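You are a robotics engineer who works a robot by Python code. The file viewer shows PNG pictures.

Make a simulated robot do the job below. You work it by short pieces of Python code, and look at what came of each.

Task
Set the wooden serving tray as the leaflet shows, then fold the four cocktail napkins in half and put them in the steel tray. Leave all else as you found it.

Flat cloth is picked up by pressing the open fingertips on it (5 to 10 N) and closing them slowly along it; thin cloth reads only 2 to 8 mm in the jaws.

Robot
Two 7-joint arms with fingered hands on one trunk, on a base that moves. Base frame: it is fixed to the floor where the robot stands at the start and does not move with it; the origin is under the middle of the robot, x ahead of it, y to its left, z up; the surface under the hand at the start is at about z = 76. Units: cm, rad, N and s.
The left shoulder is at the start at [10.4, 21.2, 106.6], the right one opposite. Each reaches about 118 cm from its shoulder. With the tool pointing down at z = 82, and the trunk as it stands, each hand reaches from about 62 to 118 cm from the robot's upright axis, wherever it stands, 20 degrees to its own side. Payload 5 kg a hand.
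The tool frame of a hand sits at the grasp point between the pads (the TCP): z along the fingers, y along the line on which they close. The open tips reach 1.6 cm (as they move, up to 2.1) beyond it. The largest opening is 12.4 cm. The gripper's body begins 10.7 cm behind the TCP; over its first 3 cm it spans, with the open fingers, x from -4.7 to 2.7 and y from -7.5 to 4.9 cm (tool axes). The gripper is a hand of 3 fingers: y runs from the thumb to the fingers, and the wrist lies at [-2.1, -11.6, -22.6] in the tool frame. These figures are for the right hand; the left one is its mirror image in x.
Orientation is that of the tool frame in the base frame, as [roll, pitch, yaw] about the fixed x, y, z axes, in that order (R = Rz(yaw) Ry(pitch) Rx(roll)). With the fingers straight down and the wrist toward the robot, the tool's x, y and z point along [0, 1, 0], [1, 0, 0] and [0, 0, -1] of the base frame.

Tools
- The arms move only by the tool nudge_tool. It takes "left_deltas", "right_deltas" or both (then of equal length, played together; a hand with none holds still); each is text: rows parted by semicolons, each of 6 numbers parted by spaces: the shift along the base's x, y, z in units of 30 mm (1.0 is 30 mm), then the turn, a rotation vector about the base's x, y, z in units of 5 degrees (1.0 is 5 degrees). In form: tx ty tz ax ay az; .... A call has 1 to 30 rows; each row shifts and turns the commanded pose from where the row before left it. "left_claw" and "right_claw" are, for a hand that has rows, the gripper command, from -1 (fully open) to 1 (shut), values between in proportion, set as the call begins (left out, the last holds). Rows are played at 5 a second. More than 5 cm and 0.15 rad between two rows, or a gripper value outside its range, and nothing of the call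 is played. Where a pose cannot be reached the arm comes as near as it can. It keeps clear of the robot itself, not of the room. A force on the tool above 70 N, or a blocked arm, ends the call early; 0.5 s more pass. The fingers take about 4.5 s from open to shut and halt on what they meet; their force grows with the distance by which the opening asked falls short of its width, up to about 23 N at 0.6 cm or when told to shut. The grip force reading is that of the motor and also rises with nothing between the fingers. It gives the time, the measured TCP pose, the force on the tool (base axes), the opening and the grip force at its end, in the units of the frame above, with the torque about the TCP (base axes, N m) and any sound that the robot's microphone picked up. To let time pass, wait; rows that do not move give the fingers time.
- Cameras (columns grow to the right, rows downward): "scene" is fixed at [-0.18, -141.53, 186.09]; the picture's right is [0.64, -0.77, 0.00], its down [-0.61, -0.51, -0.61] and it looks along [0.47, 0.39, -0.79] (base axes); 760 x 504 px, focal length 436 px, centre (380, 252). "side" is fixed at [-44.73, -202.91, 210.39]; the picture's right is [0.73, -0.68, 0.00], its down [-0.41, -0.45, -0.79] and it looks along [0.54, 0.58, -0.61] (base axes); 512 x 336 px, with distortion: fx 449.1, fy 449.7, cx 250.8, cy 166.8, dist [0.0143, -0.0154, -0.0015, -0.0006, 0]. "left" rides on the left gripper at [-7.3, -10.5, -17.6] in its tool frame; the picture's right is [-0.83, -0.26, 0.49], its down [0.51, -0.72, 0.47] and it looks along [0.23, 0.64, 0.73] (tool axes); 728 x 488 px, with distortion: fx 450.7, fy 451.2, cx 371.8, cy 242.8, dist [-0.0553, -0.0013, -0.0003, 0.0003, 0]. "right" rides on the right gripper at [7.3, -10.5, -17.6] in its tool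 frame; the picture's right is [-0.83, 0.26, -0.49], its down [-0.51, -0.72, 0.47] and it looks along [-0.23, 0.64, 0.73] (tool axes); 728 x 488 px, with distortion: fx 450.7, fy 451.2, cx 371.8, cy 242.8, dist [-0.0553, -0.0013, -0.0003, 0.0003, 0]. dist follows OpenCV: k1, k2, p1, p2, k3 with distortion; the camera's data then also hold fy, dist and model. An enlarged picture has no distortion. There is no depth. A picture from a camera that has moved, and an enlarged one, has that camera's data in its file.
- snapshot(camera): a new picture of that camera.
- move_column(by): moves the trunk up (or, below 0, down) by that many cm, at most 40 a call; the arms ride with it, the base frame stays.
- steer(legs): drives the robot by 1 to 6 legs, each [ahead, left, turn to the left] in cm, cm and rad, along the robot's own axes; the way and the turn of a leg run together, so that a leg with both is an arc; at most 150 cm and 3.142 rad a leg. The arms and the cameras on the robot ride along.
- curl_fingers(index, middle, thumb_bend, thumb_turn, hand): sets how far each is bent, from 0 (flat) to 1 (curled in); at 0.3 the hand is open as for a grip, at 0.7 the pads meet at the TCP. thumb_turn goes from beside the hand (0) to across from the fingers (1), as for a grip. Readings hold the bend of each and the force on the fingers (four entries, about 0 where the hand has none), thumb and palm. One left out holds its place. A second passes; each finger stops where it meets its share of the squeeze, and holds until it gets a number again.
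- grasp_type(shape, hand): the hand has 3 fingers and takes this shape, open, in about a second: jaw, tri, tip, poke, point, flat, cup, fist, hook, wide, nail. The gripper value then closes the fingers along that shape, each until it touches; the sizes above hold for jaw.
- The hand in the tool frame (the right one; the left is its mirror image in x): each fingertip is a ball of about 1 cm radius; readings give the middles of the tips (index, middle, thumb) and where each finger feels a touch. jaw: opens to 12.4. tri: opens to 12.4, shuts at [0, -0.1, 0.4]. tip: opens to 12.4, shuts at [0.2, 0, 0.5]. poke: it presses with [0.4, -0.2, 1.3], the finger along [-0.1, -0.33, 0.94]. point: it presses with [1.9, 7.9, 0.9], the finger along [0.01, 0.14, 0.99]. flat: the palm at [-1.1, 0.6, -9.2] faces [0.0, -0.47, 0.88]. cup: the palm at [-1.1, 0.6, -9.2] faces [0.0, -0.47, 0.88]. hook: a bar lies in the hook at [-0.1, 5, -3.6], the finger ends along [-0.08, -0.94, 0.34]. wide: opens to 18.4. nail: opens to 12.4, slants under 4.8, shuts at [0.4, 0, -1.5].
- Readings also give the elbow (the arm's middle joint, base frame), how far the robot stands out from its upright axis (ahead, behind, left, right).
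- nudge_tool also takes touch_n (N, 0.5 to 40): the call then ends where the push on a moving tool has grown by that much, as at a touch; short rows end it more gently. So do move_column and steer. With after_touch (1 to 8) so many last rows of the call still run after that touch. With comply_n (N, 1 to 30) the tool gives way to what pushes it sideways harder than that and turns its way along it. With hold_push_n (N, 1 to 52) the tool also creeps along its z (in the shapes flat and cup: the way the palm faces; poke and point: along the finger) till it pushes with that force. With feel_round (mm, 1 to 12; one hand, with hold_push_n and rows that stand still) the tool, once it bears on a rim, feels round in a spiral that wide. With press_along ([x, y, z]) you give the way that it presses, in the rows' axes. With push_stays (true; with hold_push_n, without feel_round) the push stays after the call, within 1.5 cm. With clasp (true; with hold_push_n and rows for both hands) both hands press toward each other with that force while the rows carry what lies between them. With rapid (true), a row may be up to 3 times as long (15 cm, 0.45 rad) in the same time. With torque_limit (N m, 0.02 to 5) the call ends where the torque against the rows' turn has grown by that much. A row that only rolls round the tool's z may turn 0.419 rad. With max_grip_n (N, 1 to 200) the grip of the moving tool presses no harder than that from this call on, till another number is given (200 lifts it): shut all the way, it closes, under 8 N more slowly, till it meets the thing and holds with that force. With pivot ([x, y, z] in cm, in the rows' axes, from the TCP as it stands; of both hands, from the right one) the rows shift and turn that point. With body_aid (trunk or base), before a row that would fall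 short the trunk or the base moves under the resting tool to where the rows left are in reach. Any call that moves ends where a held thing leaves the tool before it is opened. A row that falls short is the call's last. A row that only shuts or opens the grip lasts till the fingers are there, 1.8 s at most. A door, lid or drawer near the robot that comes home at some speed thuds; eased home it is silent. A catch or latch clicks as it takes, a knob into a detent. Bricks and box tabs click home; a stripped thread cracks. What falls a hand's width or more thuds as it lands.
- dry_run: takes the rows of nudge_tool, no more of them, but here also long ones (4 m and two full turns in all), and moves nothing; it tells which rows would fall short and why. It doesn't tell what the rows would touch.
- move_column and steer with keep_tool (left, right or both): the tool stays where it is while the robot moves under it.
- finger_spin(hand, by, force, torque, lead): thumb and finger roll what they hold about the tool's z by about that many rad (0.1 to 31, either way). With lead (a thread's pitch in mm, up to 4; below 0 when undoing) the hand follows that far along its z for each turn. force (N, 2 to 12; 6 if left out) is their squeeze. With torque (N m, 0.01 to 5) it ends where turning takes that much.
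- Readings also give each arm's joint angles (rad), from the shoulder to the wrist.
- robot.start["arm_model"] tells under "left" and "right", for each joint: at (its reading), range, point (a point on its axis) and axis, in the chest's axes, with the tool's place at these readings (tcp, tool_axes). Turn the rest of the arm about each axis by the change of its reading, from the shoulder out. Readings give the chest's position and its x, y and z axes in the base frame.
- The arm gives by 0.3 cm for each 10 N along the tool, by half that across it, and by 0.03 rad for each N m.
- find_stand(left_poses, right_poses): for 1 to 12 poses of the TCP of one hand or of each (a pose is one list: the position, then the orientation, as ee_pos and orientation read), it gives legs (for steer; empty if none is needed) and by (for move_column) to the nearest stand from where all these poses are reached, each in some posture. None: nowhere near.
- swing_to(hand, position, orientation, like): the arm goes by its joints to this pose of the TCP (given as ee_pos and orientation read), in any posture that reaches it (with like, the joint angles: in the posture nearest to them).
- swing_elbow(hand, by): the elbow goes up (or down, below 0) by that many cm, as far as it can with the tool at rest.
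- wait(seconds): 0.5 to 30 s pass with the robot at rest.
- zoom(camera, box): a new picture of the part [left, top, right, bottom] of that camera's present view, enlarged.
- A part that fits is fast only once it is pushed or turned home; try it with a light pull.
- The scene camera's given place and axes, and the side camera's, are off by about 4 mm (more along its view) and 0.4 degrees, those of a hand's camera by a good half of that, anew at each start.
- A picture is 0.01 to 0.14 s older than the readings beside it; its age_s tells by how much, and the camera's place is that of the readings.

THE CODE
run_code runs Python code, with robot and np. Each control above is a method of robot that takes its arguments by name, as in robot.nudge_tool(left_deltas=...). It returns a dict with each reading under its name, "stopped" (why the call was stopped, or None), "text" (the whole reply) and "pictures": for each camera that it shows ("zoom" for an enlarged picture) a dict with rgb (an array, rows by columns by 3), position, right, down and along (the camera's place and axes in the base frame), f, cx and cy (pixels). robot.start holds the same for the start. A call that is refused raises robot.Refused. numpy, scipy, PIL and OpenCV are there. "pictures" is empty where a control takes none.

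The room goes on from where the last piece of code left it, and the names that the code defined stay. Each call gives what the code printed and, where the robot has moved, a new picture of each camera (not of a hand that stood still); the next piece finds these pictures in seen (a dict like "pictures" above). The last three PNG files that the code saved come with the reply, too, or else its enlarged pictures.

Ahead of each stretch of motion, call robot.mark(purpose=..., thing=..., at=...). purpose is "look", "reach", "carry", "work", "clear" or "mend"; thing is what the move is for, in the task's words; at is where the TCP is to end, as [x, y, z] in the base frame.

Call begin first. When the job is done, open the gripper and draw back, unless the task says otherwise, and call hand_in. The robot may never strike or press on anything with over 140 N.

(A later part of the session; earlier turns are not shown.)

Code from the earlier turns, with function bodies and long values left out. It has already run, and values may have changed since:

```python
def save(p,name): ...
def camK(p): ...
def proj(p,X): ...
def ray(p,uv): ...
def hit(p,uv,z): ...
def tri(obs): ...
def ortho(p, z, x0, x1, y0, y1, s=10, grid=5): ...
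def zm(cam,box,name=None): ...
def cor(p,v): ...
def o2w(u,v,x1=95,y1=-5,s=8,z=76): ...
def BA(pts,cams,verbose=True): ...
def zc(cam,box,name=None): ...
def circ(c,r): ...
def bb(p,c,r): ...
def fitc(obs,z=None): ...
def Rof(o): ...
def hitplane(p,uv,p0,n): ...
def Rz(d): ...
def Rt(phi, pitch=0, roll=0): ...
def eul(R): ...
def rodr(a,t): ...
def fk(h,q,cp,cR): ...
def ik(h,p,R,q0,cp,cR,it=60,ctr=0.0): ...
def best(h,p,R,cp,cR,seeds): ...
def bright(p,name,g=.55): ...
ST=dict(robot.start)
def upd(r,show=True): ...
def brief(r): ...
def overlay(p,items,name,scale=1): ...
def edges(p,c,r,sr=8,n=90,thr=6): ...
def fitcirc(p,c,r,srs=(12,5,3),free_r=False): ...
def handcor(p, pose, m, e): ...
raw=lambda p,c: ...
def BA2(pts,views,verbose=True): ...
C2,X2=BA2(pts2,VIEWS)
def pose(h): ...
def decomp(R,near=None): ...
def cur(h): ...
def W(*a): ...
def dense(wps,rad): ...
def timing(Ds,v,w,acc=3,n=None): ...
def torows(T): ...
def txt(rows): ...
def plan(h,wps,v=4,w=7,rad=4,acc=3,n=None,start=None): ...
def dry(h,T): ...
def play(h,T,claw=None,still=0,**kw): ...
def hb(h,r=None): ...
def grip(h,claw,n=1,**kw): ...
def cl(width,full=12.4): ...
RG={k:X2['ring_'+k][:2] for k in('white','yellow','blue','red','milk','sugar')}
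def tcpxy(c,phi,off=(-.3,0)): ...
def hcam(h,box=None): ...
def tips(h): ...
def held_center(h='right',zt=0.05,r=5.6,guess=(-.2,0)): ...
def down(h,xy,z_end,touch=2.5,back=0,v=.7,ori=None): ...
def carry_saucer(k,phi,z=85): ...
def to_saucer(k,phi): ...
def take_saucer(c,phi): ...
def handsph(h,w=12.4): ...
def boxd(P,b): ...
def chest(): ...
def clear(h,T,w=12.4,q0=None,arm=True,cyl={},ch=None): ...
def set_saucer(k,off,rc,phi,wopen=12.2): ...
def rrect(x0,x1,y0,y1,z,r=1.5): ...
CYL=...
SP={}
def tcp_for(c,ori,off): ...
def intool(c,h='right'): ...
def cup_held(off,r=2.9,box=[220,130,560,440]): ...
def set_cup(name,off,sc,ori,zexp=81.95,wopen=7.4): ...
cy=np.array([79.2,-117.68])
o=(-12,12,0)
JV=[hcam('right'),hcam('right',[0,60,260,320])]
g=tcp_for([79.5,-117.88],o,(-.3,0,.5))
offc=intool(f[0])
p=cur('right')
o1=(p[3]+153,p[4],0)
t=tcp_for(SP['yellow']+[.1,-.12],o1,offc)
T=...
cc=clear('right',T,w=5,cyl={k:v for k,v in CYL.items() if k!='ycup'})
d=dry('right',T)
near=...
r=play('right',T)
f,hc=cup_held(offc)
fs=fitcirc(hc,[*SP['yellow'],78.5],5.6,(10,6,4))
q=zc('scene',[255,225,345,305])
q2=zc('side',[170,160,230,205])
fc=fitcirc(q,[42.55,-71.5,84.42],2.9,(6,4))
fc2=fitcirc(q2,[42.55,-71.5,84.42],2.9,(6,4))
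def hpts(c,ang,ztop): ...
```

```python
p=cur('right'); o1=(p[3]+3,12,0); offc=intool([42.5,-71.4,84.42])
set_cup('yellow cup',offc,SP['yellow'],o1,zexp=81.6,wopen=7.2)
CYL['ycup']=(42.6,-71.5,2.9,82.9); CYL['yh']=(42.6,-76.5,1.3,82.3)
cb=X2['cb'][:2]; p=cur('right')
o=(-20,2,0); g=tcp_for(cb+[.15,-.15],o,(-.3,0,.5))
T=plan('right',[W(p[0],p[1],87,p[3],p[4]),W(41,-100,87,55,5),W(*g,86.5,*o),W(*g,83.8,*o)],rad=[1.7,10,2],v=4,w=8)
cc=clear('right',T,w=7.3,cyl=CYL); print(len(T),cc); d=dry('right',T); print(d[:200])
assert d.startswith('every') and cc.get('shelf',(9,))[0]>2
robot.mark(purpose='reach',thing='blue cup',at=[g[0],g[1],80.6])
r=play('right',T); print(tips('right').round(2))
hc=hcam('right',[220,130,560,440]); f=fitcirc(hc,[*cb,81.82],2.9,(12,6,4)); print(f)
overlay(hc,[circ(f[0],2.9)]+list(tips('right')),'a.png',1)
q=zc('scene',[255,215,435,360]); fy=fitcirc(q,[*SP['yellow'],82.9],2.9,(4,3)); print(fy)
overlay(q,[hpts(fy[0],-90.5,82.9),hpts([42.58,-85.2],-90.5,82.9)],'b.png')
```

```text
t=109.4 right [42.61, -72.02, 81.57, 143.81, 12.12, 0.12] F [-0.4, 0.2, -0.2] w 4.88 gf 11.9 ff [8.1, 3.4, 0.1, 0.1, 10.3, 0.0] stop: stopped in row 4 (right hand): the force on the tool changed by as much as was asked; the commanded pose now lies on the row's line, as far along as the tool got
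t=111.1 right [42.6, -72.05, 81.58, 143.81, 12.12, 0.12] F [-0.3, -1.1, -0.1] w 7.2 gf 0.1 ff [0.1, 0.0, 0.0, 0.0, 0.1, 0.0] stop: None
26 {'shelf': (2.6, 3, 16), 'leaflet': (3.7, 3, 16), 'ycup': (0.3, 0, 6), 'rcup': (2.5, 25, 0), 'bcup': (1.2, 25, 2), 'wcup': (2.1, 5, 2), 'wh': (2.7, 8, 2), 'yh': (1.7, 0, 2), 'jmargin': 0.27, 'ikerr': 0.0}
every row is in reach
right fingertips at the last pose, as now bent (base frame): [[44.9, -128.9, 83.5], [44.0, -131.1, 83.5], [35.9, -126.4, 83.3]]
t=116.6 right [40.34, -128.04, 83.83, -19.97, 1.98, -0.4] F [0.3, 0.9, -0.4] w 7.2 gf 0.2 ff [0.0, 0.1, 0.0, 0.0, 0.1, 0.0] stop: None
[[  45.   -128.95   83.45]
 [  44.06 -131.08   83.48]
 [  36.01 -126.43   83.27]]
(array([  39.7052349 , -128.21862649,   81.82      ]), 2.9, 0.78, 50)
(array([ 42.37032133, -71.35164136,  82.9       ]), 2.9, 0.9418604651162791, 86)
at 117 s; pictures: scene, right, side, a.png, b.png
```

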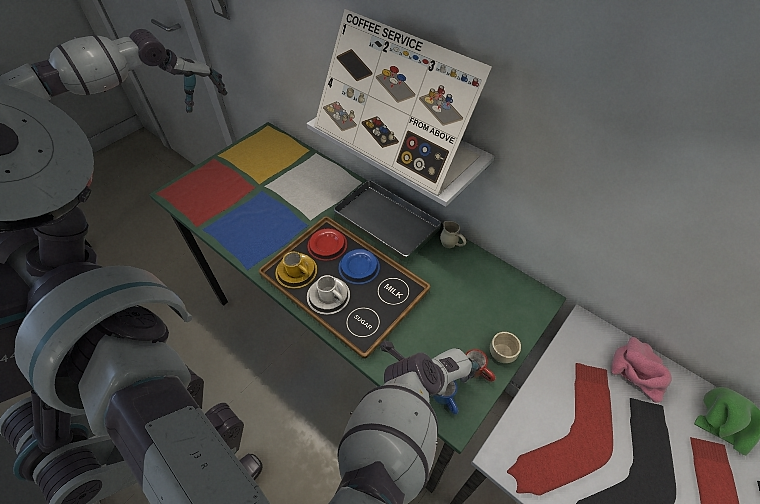

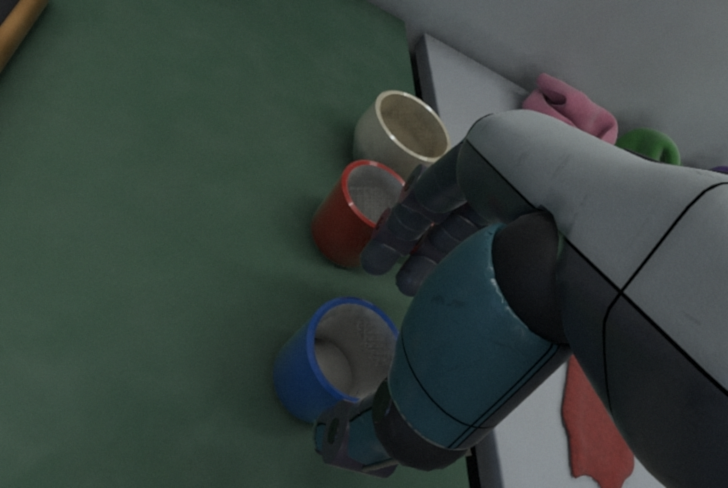

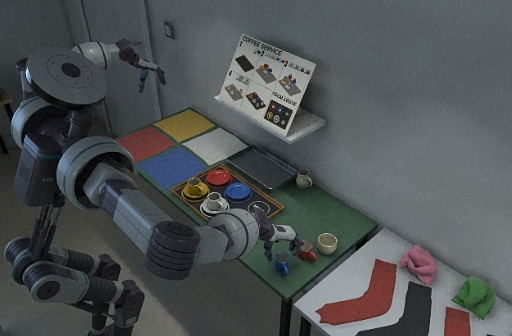

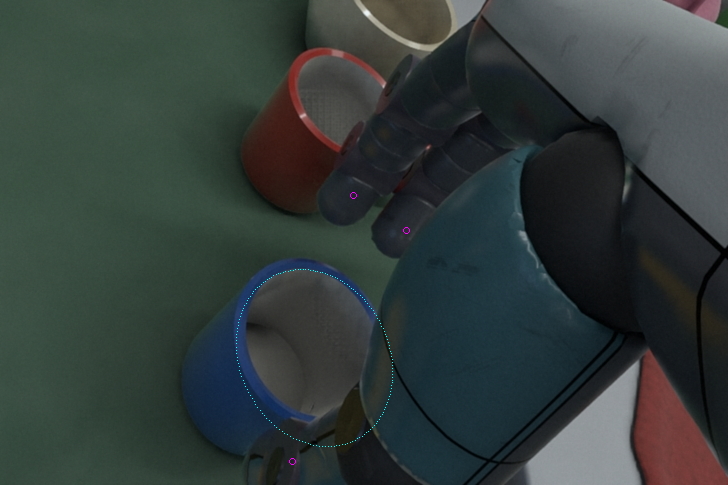

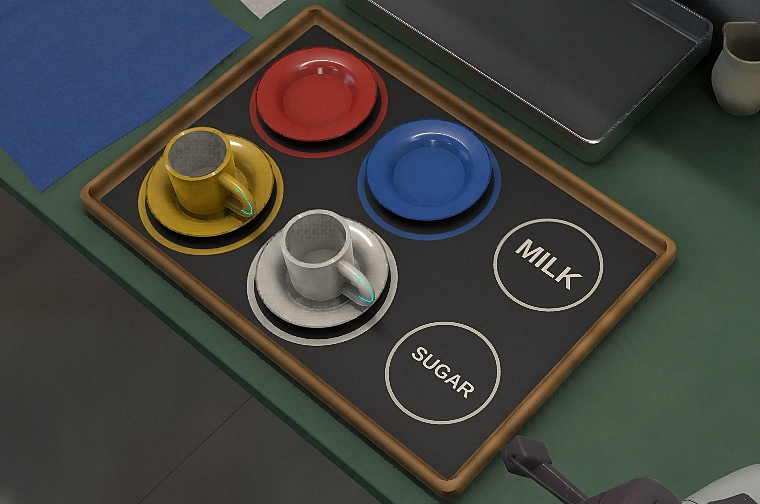

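```python
f=fitcirc(hc,[40.1,-128.2,81.82],2.55,(10,6,4),True); print(f); RIN=f[1]
assert np.linalg.norm(f[0][:2]-[40.15,-128.2])<.45
def cup_held(off,r=2.55,box=[220,130,560,440]):
    p,R=pose('right'); hc=hcam('right',box); f=fitcirc(hc,p+R@off,r,(8,5,3)); return f,hc
def take_cup(c,o,z=80.7,rin=2.55):
    g=tcp_for(c,o,(-.35,0,.5))
    r=down('right',g,z,touch=3,v=.9,ori=o)
    assert not r['stopped']
    grip('right',1,n=4,max_grip_n=12); print(ST['right_touch'])
    f,hc=cup_held(intool([c[0],c[1],81.82]),rin); off=intool(f[0]); print(f,off)
    assert min(ST['right_finger forces'][:2])>1.2
    return off
def over_saucer(k,offc,rin=2.55):
    f,hc=cup_held(offc,rin); print('cup',f,intool(f[0]))
    fs=fitcirc(hc,[*SP[k],78.5],5.6,(8,5,3)); print('saucer',fs,SP[k])
    overlay(hc,[circ(f[0],2.9),circ(fs[0],5.6)],'a.png',1)
    q=zc('scene',[280,210,410,300]); fc=fitcirc(q,f[0],rin,(5,3)); print('scene cup',fc)
    overlay(q,[circ(fc[0],2.9),hpts(fc[0],-90.5,f[0][2])],'b.png')
    return f,fs,fc
offc=take_cup(f[0][:2],o,rin=RIN)
p=cur('right'); o1=(p[3]+29,p[4],0)
t=tcp_for(SP['blue']+[.1,-.15],o1,offc)
T=plan('right',[W(p[0],p[1],86,p[3],p[4]),W(54,-102,86,o1[0]-5,p[4]),W(*t,85.5,*o1),W(*t,83.2,*o1)],v=3.4,w=7,rad=[3.5,10,2])
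cc=clear('right',T,w=5,cyl={k:v for k,v in CYL.items() if k!='bcup'}); print(len(T),cc); d=dry('right',T); print(d[:200])
assert d.startswith('every') and cc.get('shelf',(9,))[0]>2
robot.mark(purpose='carry',thing='blue cup',at=[t[0],t[1],81.8])
r=play('right',T)
f,fs,fc=over_saucer('blue',offc,RIN)
```

```text
(array([  40.15057106, -128.09118474,   81.82      ]), np.float64(2.4713080150798694), 0.9285714285714286, 70)
t=118.2 right [40.24, -127.76, 80.69, -19.99, 2.21, 0.06] F [0.3, 0.3, -0.1] w 7.2 gf 0.0 ff [0.0, 0.0, 0.0, 0.0, 0.1, 0.0] stop: None
t=120.4 right [40.23, -127.74, 80.69, -19.99, 2.21, 0.06] F [0.5, 0.2, 0.1] w 4.92 gf 11.7 ff [7.0, 2.6, 0.1, 0.1, 10.3, 0.0] stop: None
[[0.61, 2.46, 0.45], [-1.53, 2.68, 0.35], [-0.12, -2.69, 0.3]]
(array([  40.14838762, -127.88038534,   81.82      ]), np.float64(2.4713080150798694), 0.972972972972973, 37) [-0.15869433  0.01490739 -1.13042581]
19 {'rcup': (2.7, 0, 7), 'wcup': (5.9, 18, 3), 'jmargin': 0.31, 'ikerr': 0.0}
every row is in reach
right fingertips at the last pose, as now bent (base frame): [[59.3, -84.0, 82.8], [60.0, -86.4, 82.9], [52.8, -85.9, 82.8]]
t=124.5 right [56.21, -85.36, 83.25, 9.01, 1.87, -0.17] F [0.4, 0.2, -1.0] w 4.92 gf 12.1 ff [7.5, 2.4, 0.0, 0.1, 10.4, 0.0] stop: None
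cup (array([ 56.24813372, -85.48694173,  84.38078223]), np.float64(2.4713080150798694), 0.9459459459459459, 37) [-0.13473825  0.05461609 -1.12920304]
saucer (array([ 56.21358898, -85.48537144,  78.5       ]), 5.6, 1.0, 36) [ 56.13405851 -85.36306591]
scene cup (array([ 56.28909008, -85.46204427,  84.38078223]), np.float64(2.4713080150798694), 0.6304347826086957, 46)
at 124 s; pictures: scene, right, side, a.png, b.png
```

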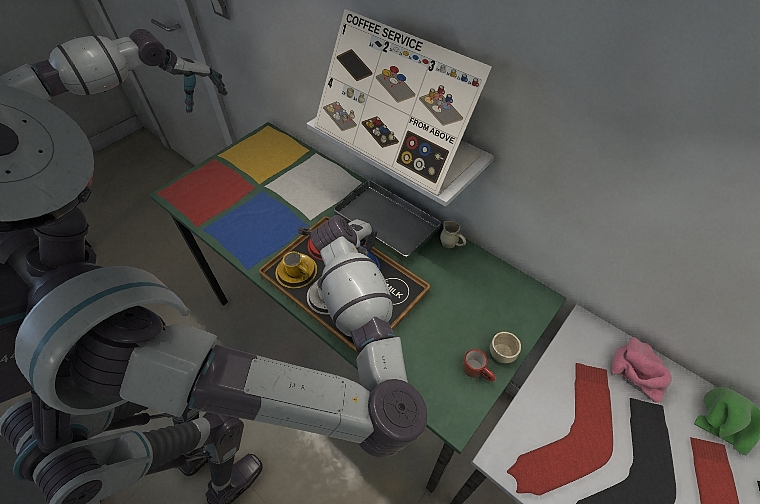

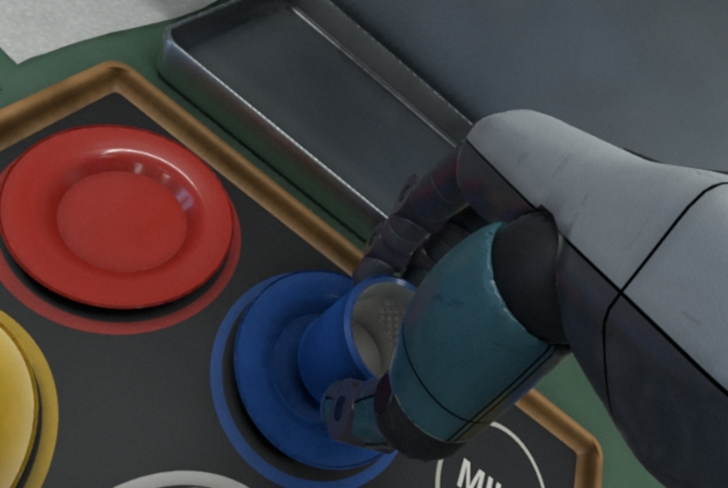

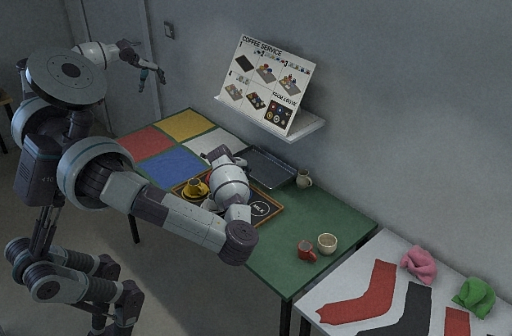

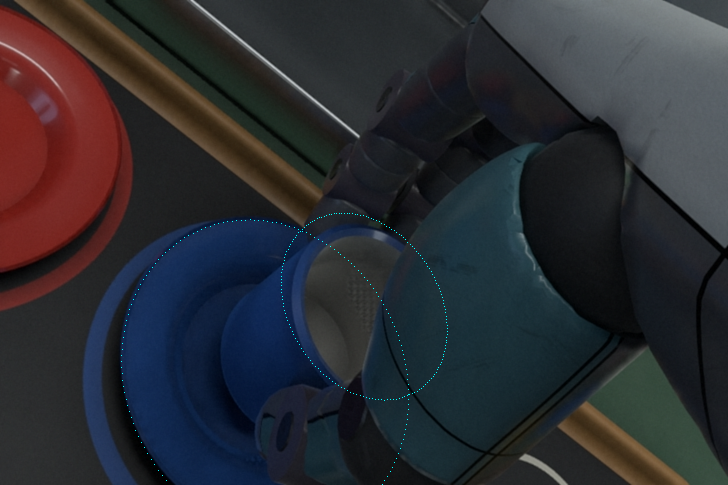

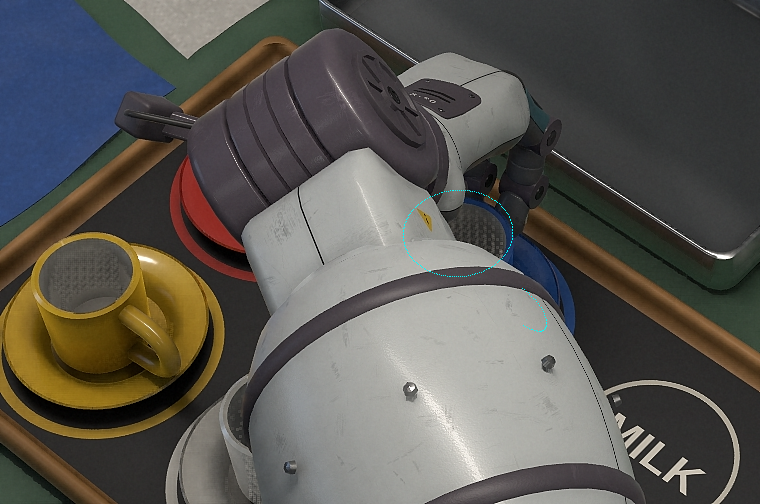

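```python
set_cup('blue cup',np.array([-.3,-.2,-1.13]),fs[0],o1,zexp=81.8,wopen=7.2)
CYL['bcup']=(56.1,-85.4,2.9,82.9); CYL['bh']=(56.1,-90.4,1.3,82.3)
cr=X2['cr'][:2]; p=cur('right')
o=(32,2,0); g=tcp_for(cr+[.15,-.1],o,(-.3,0,.5))
T=plan('right',[W(p[0],p[1],86.5,p[3],p[4]),W(*g,86.3,*o),W(*g,83.8,*o)],rad=[1.8,2],v=4,w=8)
cc=clear('right',T,w=7.2,cyl=CYL); print(len(T),cc); d=dry('right',T); print(d[:200])
print(clear('right',[W(*g,80.7,*o)],w=7.2,cyl=CYL))
assert d.startswith('every') and cc.get('shelf',(9,))[0]>2
robot.mark(purpose='reach',thing='red cup',at=[g[0],g[1],80.7])
r=play('right',T); print(tips('right').round(2))
hc=hcam('right',[220,130,560,440]); f=fitcirc(hc,[*cr,81.82],2.5,(8,5,3)); print(f)
overlay(hc,[circ(f[0],2.9)]+list(tips('right')),'a.png',1)
q=zc('scene',[255,215,435,360]); fy=fitcirc(q,[*SP['blue'],82.9],2.5,(4,3)); print(fy)
overlay(q,[hpts(fy[0],-90.5,82.9)],'b.png')
```

```text
t=125.9 right [56.49, -85.11, 82.05, 9.0, 2.33, 0.06] F [0.4, 0.9, -0.2] w 4.92 gf 11.6 ff [7.7, 2.8, 0.0, 0.0, 10.7, 0.0] stop: stopped in row 4 (right hand): the force on the tool changed by as much as was asked; the commanded pose now lies on the row's line, as far along as the tool got
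t=127.6 right [56.47, -85.15, 81.95, 9.0, 2.38, 0.11] F [0.7, 0.3, 0.2] w 7.12 gf 0.1 ff [0.0, 0.0, 0.0, 0.1, 0.0, 0.0] stop: None
16 {'sugar': (2.1, 15, 1), 'rcup': (1.3, 15, 2), 'bcup': (0.3, 1, 2), 'wcup': (5.0, 0, 3), 'bh': (3.6, 4, 0), 'jmargin': 0.35, 'ikerr': 0.0}
every row is in reach
right fingertips at the last pose, as now bent (base frame): [[54.0, -126.8, 83.5], [55.4, -128.9, 83.5], [46.7, -132.5, 83.2]]
{'sugar': (1.1, 0, 7), 'rcup': (0.4, 0, 6), 'jmargin': 0.77, 'ikerr': 0.0}
t=131.1 right [50.63, -130.01, 83.78, 31.97, 1.92, 0.29] F [0.1, -0.4, 0.0] w 7.12 gf 0.0 ff [0.0, 0.1, 0.0, 0.1, 0.0, 0.0] stop: None
[[  53.94 -126.89   83.44]
 [  55.44 -128.88   83.4 ]
 [  46.66 -132.55   83.19]]
(array([  50.82170084, -130.35090118,   81.82      ]), 2.5, 0.9722222222222222, 72)
(array([ 56.42685523, -85.34565698,  82.9       ]), 2.5, 0.6404494382022472, 89)
at 131 s; pictures: scene, right, side, a.png, b.png
```

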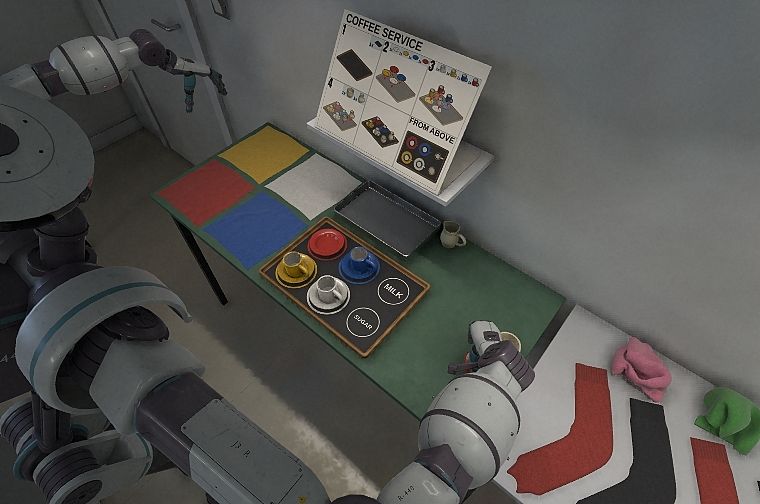

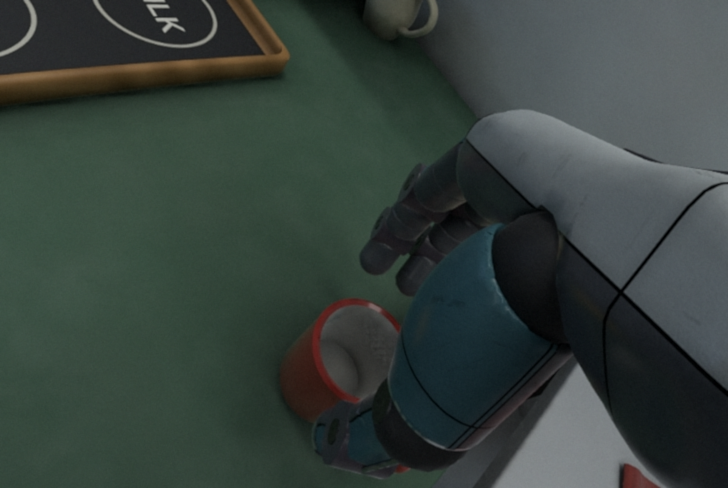

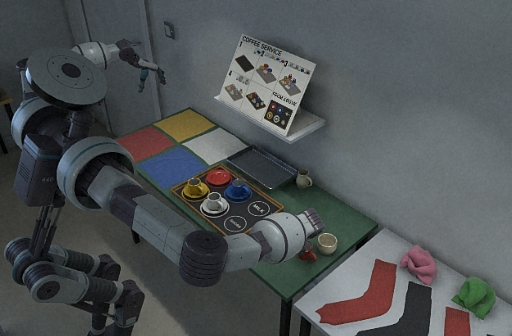

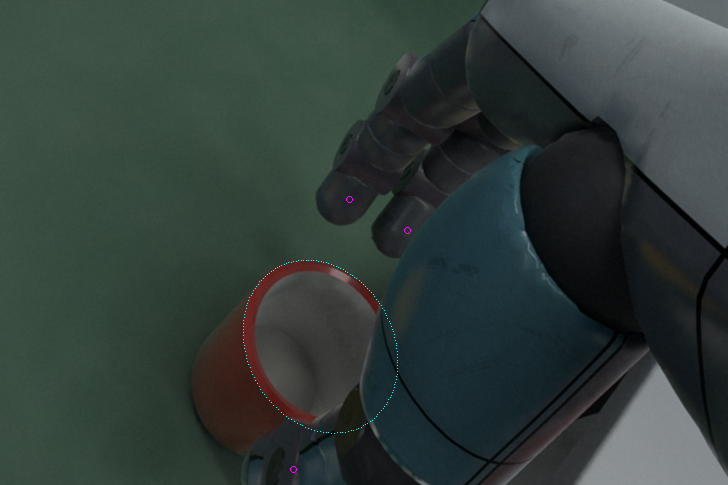

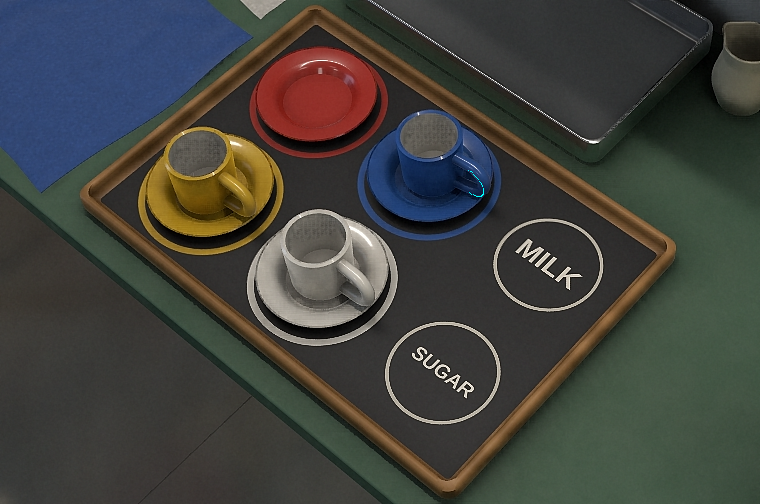

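```python
offc=take_cup(f[0][:2],o,rin=2.5)
p=cur('right'); o1=(p[3]+6,p[4],0)
t=tcp_for(SP['red']+[.1,-.12],o1,offc)
T=plan('right',[W(p[0],p[1],88.5,p[3],p[4]),W(*t,88.5,*o1),W(*t,83.2,*o1)],v=3.6,w=7,rad=[5,3])
cc=clear('right',T,w=5,cyl={k:v for k,v in CYL.items() if k!='rcup'}); print(len(T),cc); d=dry('right',T); print(d[:200])
assert d.startswith('every') and cc.get('shelf',(9,))[0]>2
robot.mark(purpose='carry',thing='red cup',at=[t[0],t[1],81.8])
r=play('right',T)
f,fs,fc=over_saucer('red',offc,2.5)
```

```text
t=132.7 right [50.67, -130.08, 80.73, 31.99, 1.87, -0.23] F [0.0, -0.1, 0.0] w 7.12 gf 0.1 ff [0.0, 0.1, 0.1, 0.0, 0.0, 0.1] stop: None
t=134.8 right [50.67, -130.07, 80.78, 31.99, 1.87, -0.29] F [1.0, 0.3, 0.8] w 4.56 gf 11.8 ff [7.3, 5.2, 0.1, 0.0, 11.1, 0.1] stop: None
[[0.64, 2.52, 0.55], [-1.55, 2.54, 0.49], [-0.22, -2.82, 0.41]]
(array([  50.68277112, -130.52922639,   81.82      ]), 2.5, 1.0, 46) [-0.40147888 -0.19845405 -1.0450276 ]
23 {'sugar': (1.2, 0, 7), 'bcup': (4.2, 15, 1), 'bh': (4.8, 14, 1), 'jmargin': 0.39, 'ikerr': 0.0}
every row is in reach
right fingertips at the last pose, as now bent (base frame): [[57.9, -68.8, 82.7], [59.6, -70.6, 82.7], [53.1, -73.6, 82.6]]
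t=139.7 right [55.93, -71.39, 83.14, 37.99, 2.33, 0.23] F [0.2, -0.1, -1.4] w 4.64 gf 12.6 ff [7.1, 5.5, 0.1, 0.0, 11.8, 0.0] stop: None
cup (array([ 56.04701019, -71.91040936,  84.17449897]), 2.5, 1.0, 46) [-0.47798989 -0.18593295 -1.04482535]
saucer (array([ 56.09584081, -71.90211319,  78.5       ]), 5.6, 0.9459459459459459, 37) [ 55.95853445 -71.7196279 ]
scene cup (array([ 56.12194998, -71.592269  ,  84.17449897]), 2.5, 0.6428571428571429, 14)
at 140 s; pictures: scene, right, side, a.png, b.png
```

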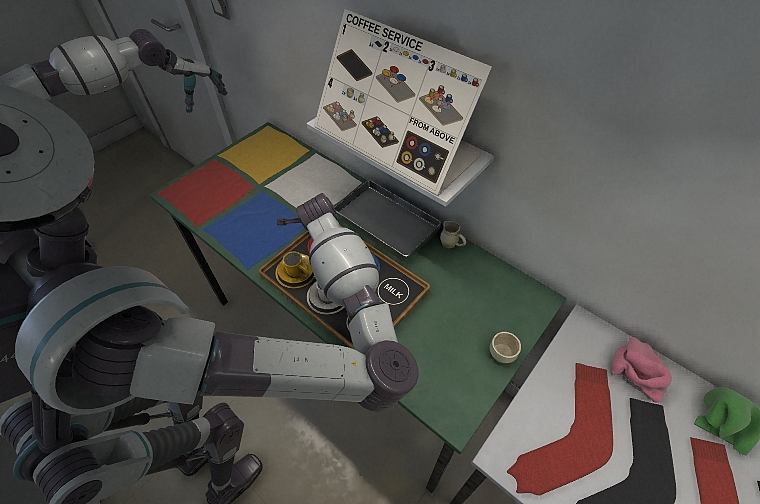

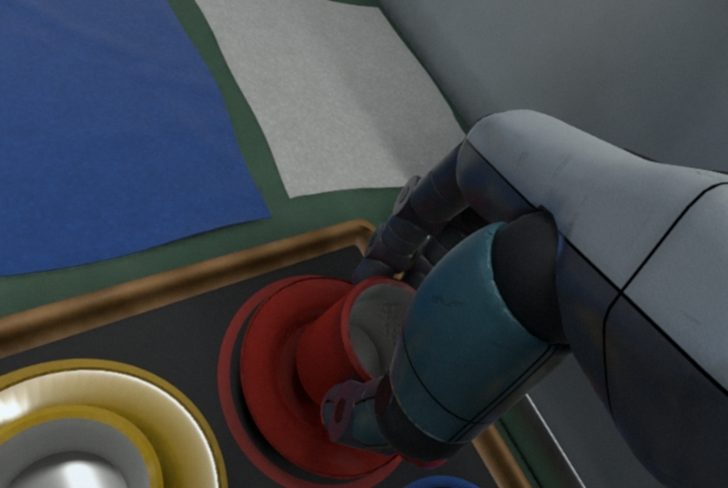

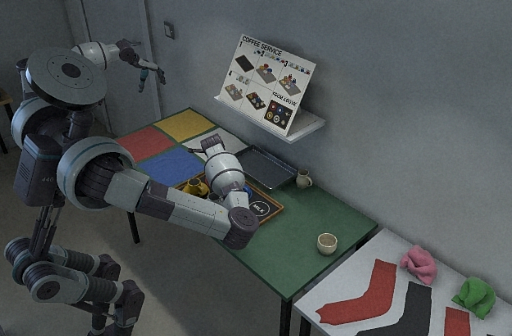

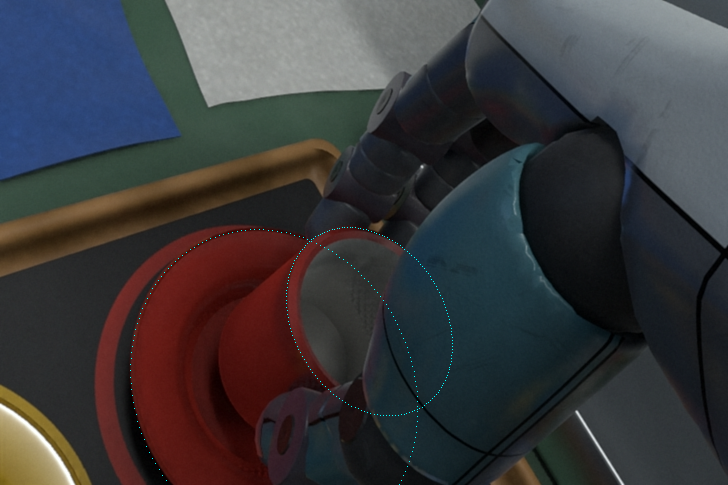

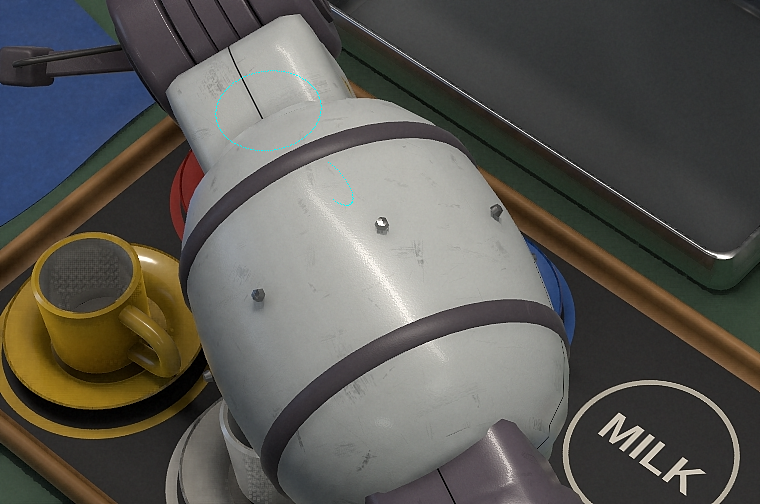

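```python
set_cup('red cup',intool(f[0]),fs[0],o1,zexp=81.85,wopen=7.2)
CYL['rcup']=(56,-71.7,2.9,82.9); CYL['rh']=(56,-76.7,1.3,82.3)
cs=np.array([59.55,-133.98]); p=cur('right')
o=(35,0,0); g=tcp_for(cs+[.2,-.25],o,(-.3,0,.5))
robot.mark(purpose='clear',thing='red cup',at=[p[0],p[1],86])
T=plan('right',[W(p[0],p[1],86.6,p[3],p[4]),W(56,-100,86.6,*o),W(*g,86.3,*o),W(*g,83.8,*o)],rad=[1.8,10,2],v=4,w=8)
cc=clear('right',T,w=9,cyl=CYL); print(len(T),cc); d=dry('right',T); print(d[:200])
assert d.startswith('every') and cc.get('shelf',(9,))[0]>2
robot.mark(purpose='reach',thing='sugar bowl',at=[g[0],g[1],80.1])
r=play('right',T,claw=cl(9.6,18.4)); print(tips('right').round(2))
hc=hcam('right',[220,130,560,440]); f=fitcirc(hc,[*cs,81.62],3.7,(8,5,3)); print(f)
overlay(hc,[circ(f[0],3.7),circ([f[0][0],f[0][1],79.7],4.0)]+list(tips('right')),'a.png',1)
q=zc('scene',[255,215,435,360]); fy=fitcirc(q,[*SP['red'],82.9],2.5,(4,3)); print(fy)
overlay(q,[hpts(fy[0],-90.5,82.9)],'b.png')
```

```text
t=141.1 right [55.96, -71.36, 81.97, 37.99, 1.81, 0.17] F [0.1, 1.0, -0.4] w 4.72 gf 12.5 ff [7.6, 5.7, 0.0, 0.0, 12.2, 0.0] stop: stopped in row 4 (right hand): the force on the tool changed by as much as was asked; the commanded pose now lies on the row's line, as far along as the tool got
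t=142.9 right [55.96, -71.38, 81.98, 37.99, 1.87, 0.17] F [0.4, 0.0, -0.5] w 7.04 gf 0.1 ff [0.0, 0.1, 0.1, 0.1, 0.1, 0.0] stop: None
21 {'ycup': (5.4, 0, 3), 'sugar': (1.3, 20, 0), 'rcup': (1.3, 0, 6), 'bcup': (2.5, 7, 0), 'bh': (3.7, 8, 0), 'rh': (2.5, 0, 2), 'jmargin': 0.43, 'ikerr': 0.0}
every row is in reach
right fingertips at the last pose, as now bent (base frame): [[62.9, -130.7, 83.3], [64.3, -132.6, 83.3], [55.8, -136.7, 83.5]]
t=147.4 right [59.73, -133.97, 83.84, 34.96, -0.26, -0.23] F [0.5, -0.5, -0.4] w 9.52 gf 0.2 ff [0.0, 0.0, 0.0, 0.1, 0.1, 0.0] stop: None
[[  63.91 -129.92   83.28]
 [  65.29 -132.04   83.3 ]
 [  54.9  -137.41   83.61]]
(array([  59.6102287 , -134.25287104,   81.62      ]), 3.7, 0.9827586206896551, 58)
(array([ 55.67420877, -71.80986989,  82.9       ]), 2.5, 0.4675324675324675, 77)
at 147 s; pictures: scene, right, side, a.png, b.png
```

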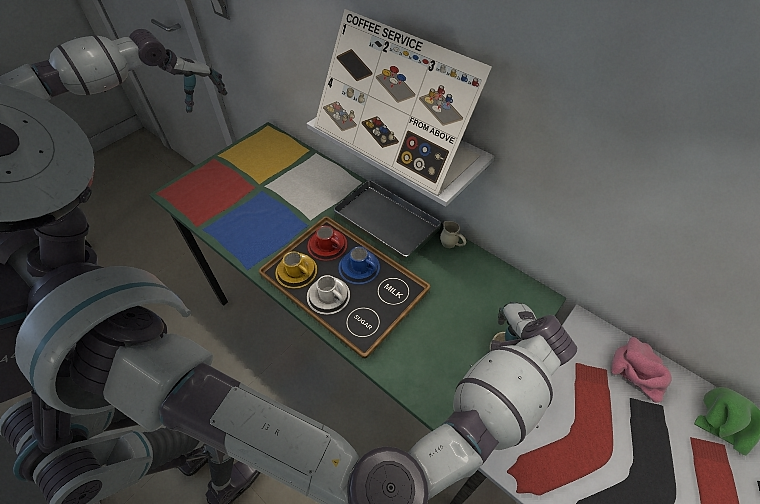

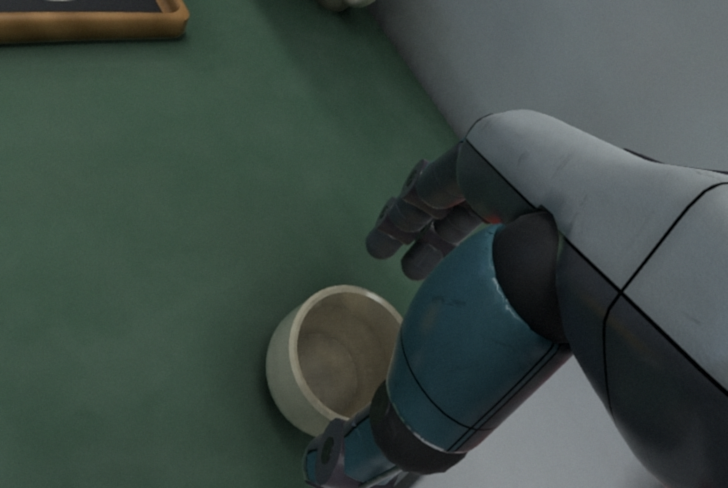

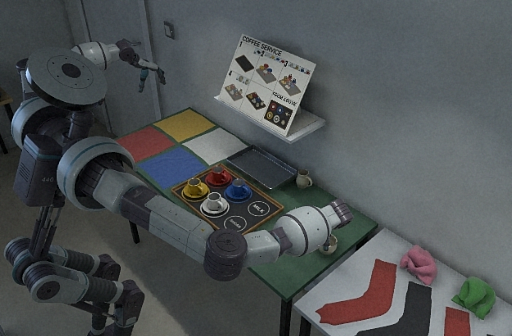

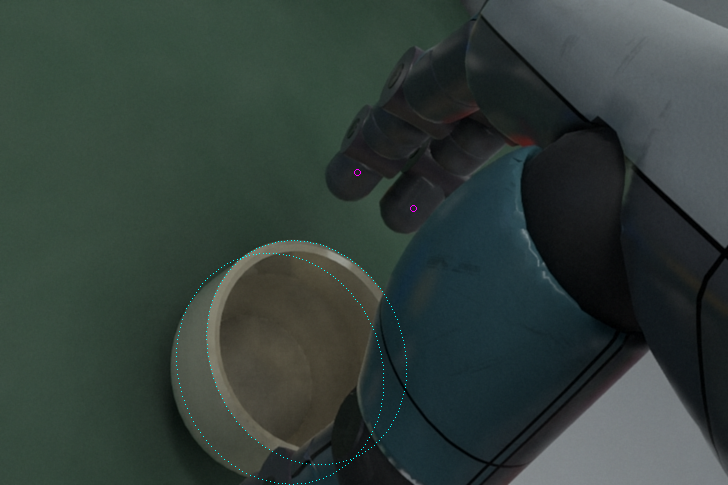

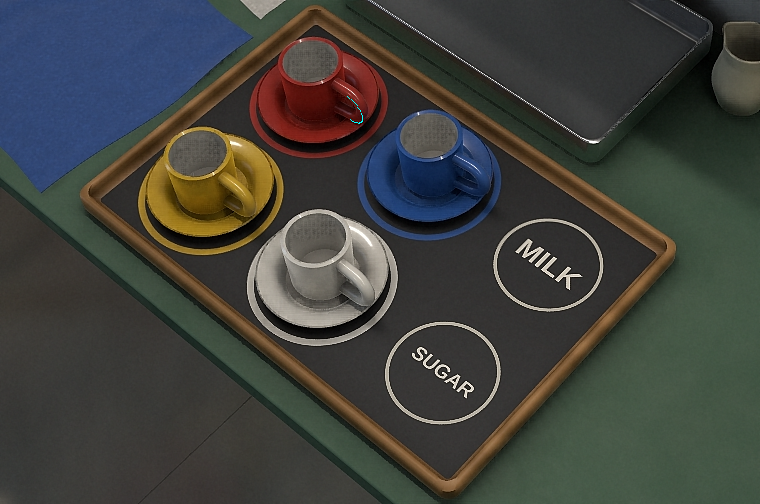

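```python
g=tcp_for(f[0],o,(-.35,0,.5))
r=down('right',g,79.8,touch=3,v=.9,ori=o)
assert not r['stopped']
grip('right',1,n=4,max_grip_n=12); print(ST['right_touch'])
f,hc=cup_held(intool(f[0]),3.7); offc=intool(f[0]); print(f,offc)
assert min(ST['right_finger forces'][:2])>1.2
p=cur('right'); o1=(35,0,0)
t=tcp_for(RG['sugar']+[.08,-.12],o1,offc)
T=plan('right',[W(p[0],p[1],84.3,*o1),W(*t,84.3,*o1),W(*t,81.8,*o1)],v=3.4,w=7,rad=[3,2])
cc=clear('right',T,w=7.5,cyl={k:v for k,v in CYL.items() if k!='sugar'}); print(len(T),cc); d=dry('right',T); print(d[:200])
assert d.startswith('every') and cc.get('shelf',(9,))[0]>2
robot.mark(purpose='carry',thing='sugar bowl',at=[t[0],t[1],80.4])
r=play('right',T)
f,hc=cup_held(offc,3.7); print(f,intool(f[0]))
fs=fitcirc(hc,[*RG['sugar'],76.92],4.7,(8,5,3)); print(fs,RG['sugar'])
overlay(hc,[circ(f[0],3.7),circ(fs[0],4.7)],'a.png',1)
J1=zc('scene',[415,205,490,265],'b.png'); J2=zc('side',[275,158,335,200],'c.png')
```

```text
t=149.4 right [59.3, -133.98, 79.71, 34.91, 0.09, -0.23] F [0.4, -0.1, -0.1] w 9.52 gf 0.0 ff [0.0, 0.0, 0.1, 0.0, 0.0, 0.0] stop: None
t=151.8 right [59.3, -133.98, 79.73, 34.91, 0.09, -0.23] F [0.1, -0.3, -0.2] w 6.72 gf 12.5 ff [6.3, 3.7, 0.0, 0.0, 10.6, 0.0] stop: None
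[[0.69, 3.55, 0.51], [-1.51, 3.69, 0.52], [-0.09, -3.59, 0.38]]
(array([  59.46696383, -134.34984419,   81.62      ]), 3.7, 1.0, 46) [-0.4064066  -0.07169489 -1.88850607]
17 {'wh': (3.4, 16, 6), 'jmargin': 0.22, 'ikerr': 0.0}
every row is in reach
right fingertips at the last pose, as now bent (base frame): [[45.4, -95.5, 81.3], [47.0, -97.4, 81.3], [38.8, -101.3, 81.4]]
t=155.5 right [42.37, -98.73, 81.79, 35.42, -0.21, 0.63] F [0.3, 0.0, -1.5] w 6.68 gf 11.7 ff [6.7, 4.1, 0.1, 0.0, 10.7, 0.1] stop: None
(array([ 42.64624007, -99.13000934,  83.6741668 ]), 3.7, 0.9772727272727273, 44) [-0.46532221 -0.0135084  -1.88936321]
(array([ 42.45107954, -99.11624986,  76.92      ]), 4.7, 0.9285714285714286, 42) [ 42.39768985 -99.01062688]
at 155 s; pictures: scene, right, side, a.png, b.png, c.png
```

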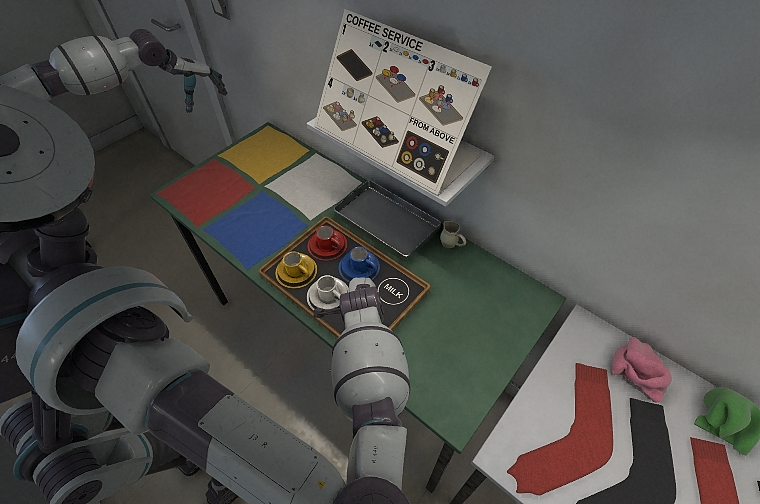

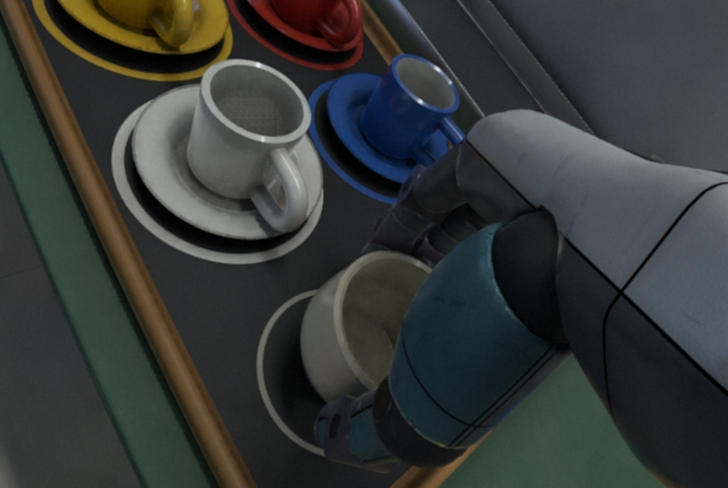

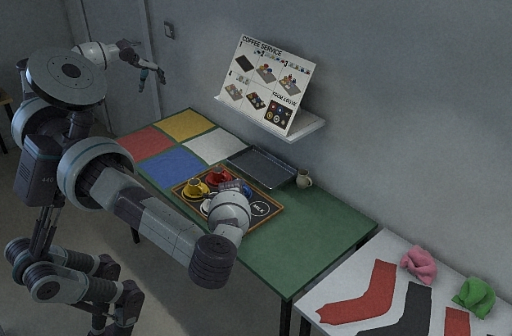

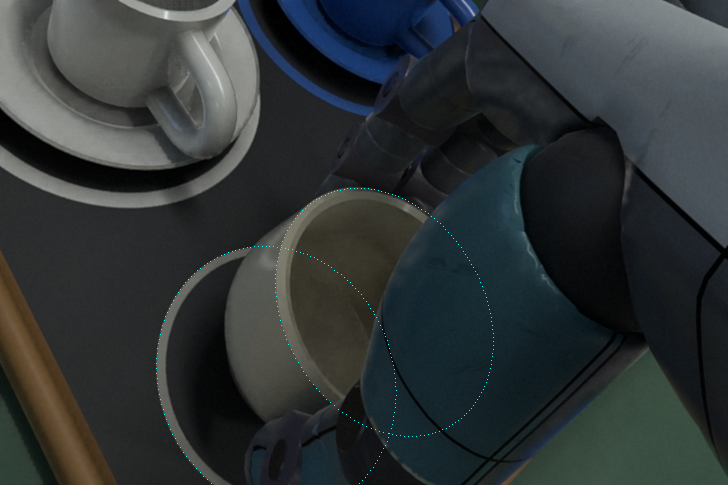

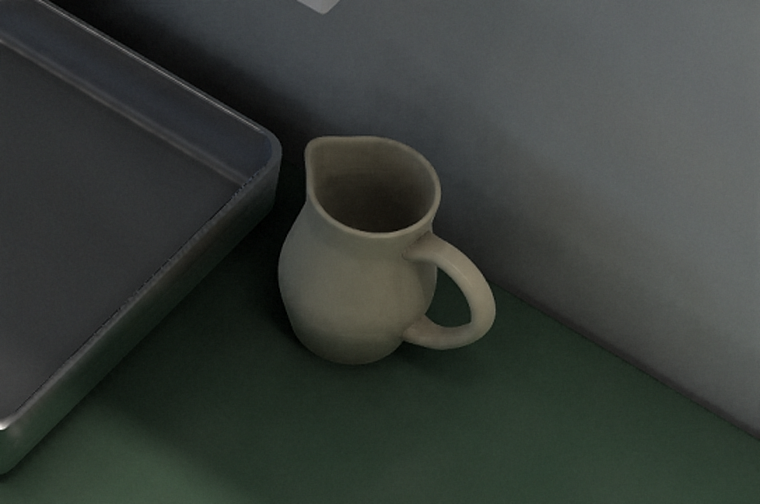

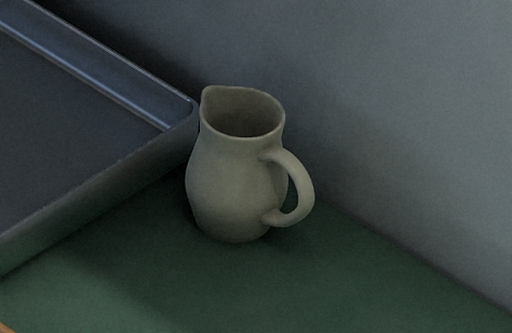

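```python
set_cup('sugar bowl',intool(f[0]),fs[0],o1,zexp=80.35,wopen=9.4)
CYL['sugar']=(42.4,-99,4.1,82.2)
prof=np.array([(0,2.1),(.6,2.45),(1.5,2.8),(2.6,3.05),(3.4,3.05),(4.4,2.75),(5.4,2.3),(6.3,2.05),(7.0,2.1),(7.9,2.3)])
JC=np.array([82.0,-101.3]); JA=-98
def jugpts(c=JC,a=JA,z0=76.38):
    o=[circ([c[0],c[1],z0+h],r)[::3] for h,r in prof]
    u=np.array([np.cos(np.radians(a)),np.sin(np.radians(a)),0])
    H=np.array([(2.1,6.9),(3.2,7.1),(4.4,6.7),(5.2,5.6),(5.3,4.4),(4.7,3.1),(3.7,2.2),(2.8,1.9)])
    o.append(np.concatenate([np.linspace(np.r_[c,z0]+u*a_[0]+[0,0,a_[1]],np.r_[c,z0]+u*b_[0]+[0,0,b_[1]],10) for a_,b_ in zip(H[:-1],H[1:])]))
    return o
wl=np.linspace([86.9,-95,76.38],[86.8,-125,76.38],400)
overlay(J1,jugpts()+[wl],'a.png'); overlay(J2,jugpts()+[wl],'b.png'); overlay(JV[0],jugpts(JC+[.25,-.15])+[wl+[.25,0,0]],'c.png',2)
```

```text
t=156.9 right [42.32, -98.72, 80.42, 35.02, -0.09, -0.4] F [0.5, 0.1, -0.7] w 6.68 gf 12.1 ff [6.6, 4.4, 0.0, 0.0, 10.9, 0.0] stop: stopped in row 4 (right hand): the force on the tool changed by as much as was asked; the commanded pose now lies on the row's line, as far along as the tool got
t=158.7 right [42.23, -98.76, 80.43, 35.02, -0.09, -0.4] F [0.3, 0.6, -0.3] w 9.52 gf 0.1 ff [0.0, 0.0, 0.0, 0.0, 0.0, 0.0] stop: None
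at 159 s; pictures: scene, right, side, a.png, b.png, c.png
```

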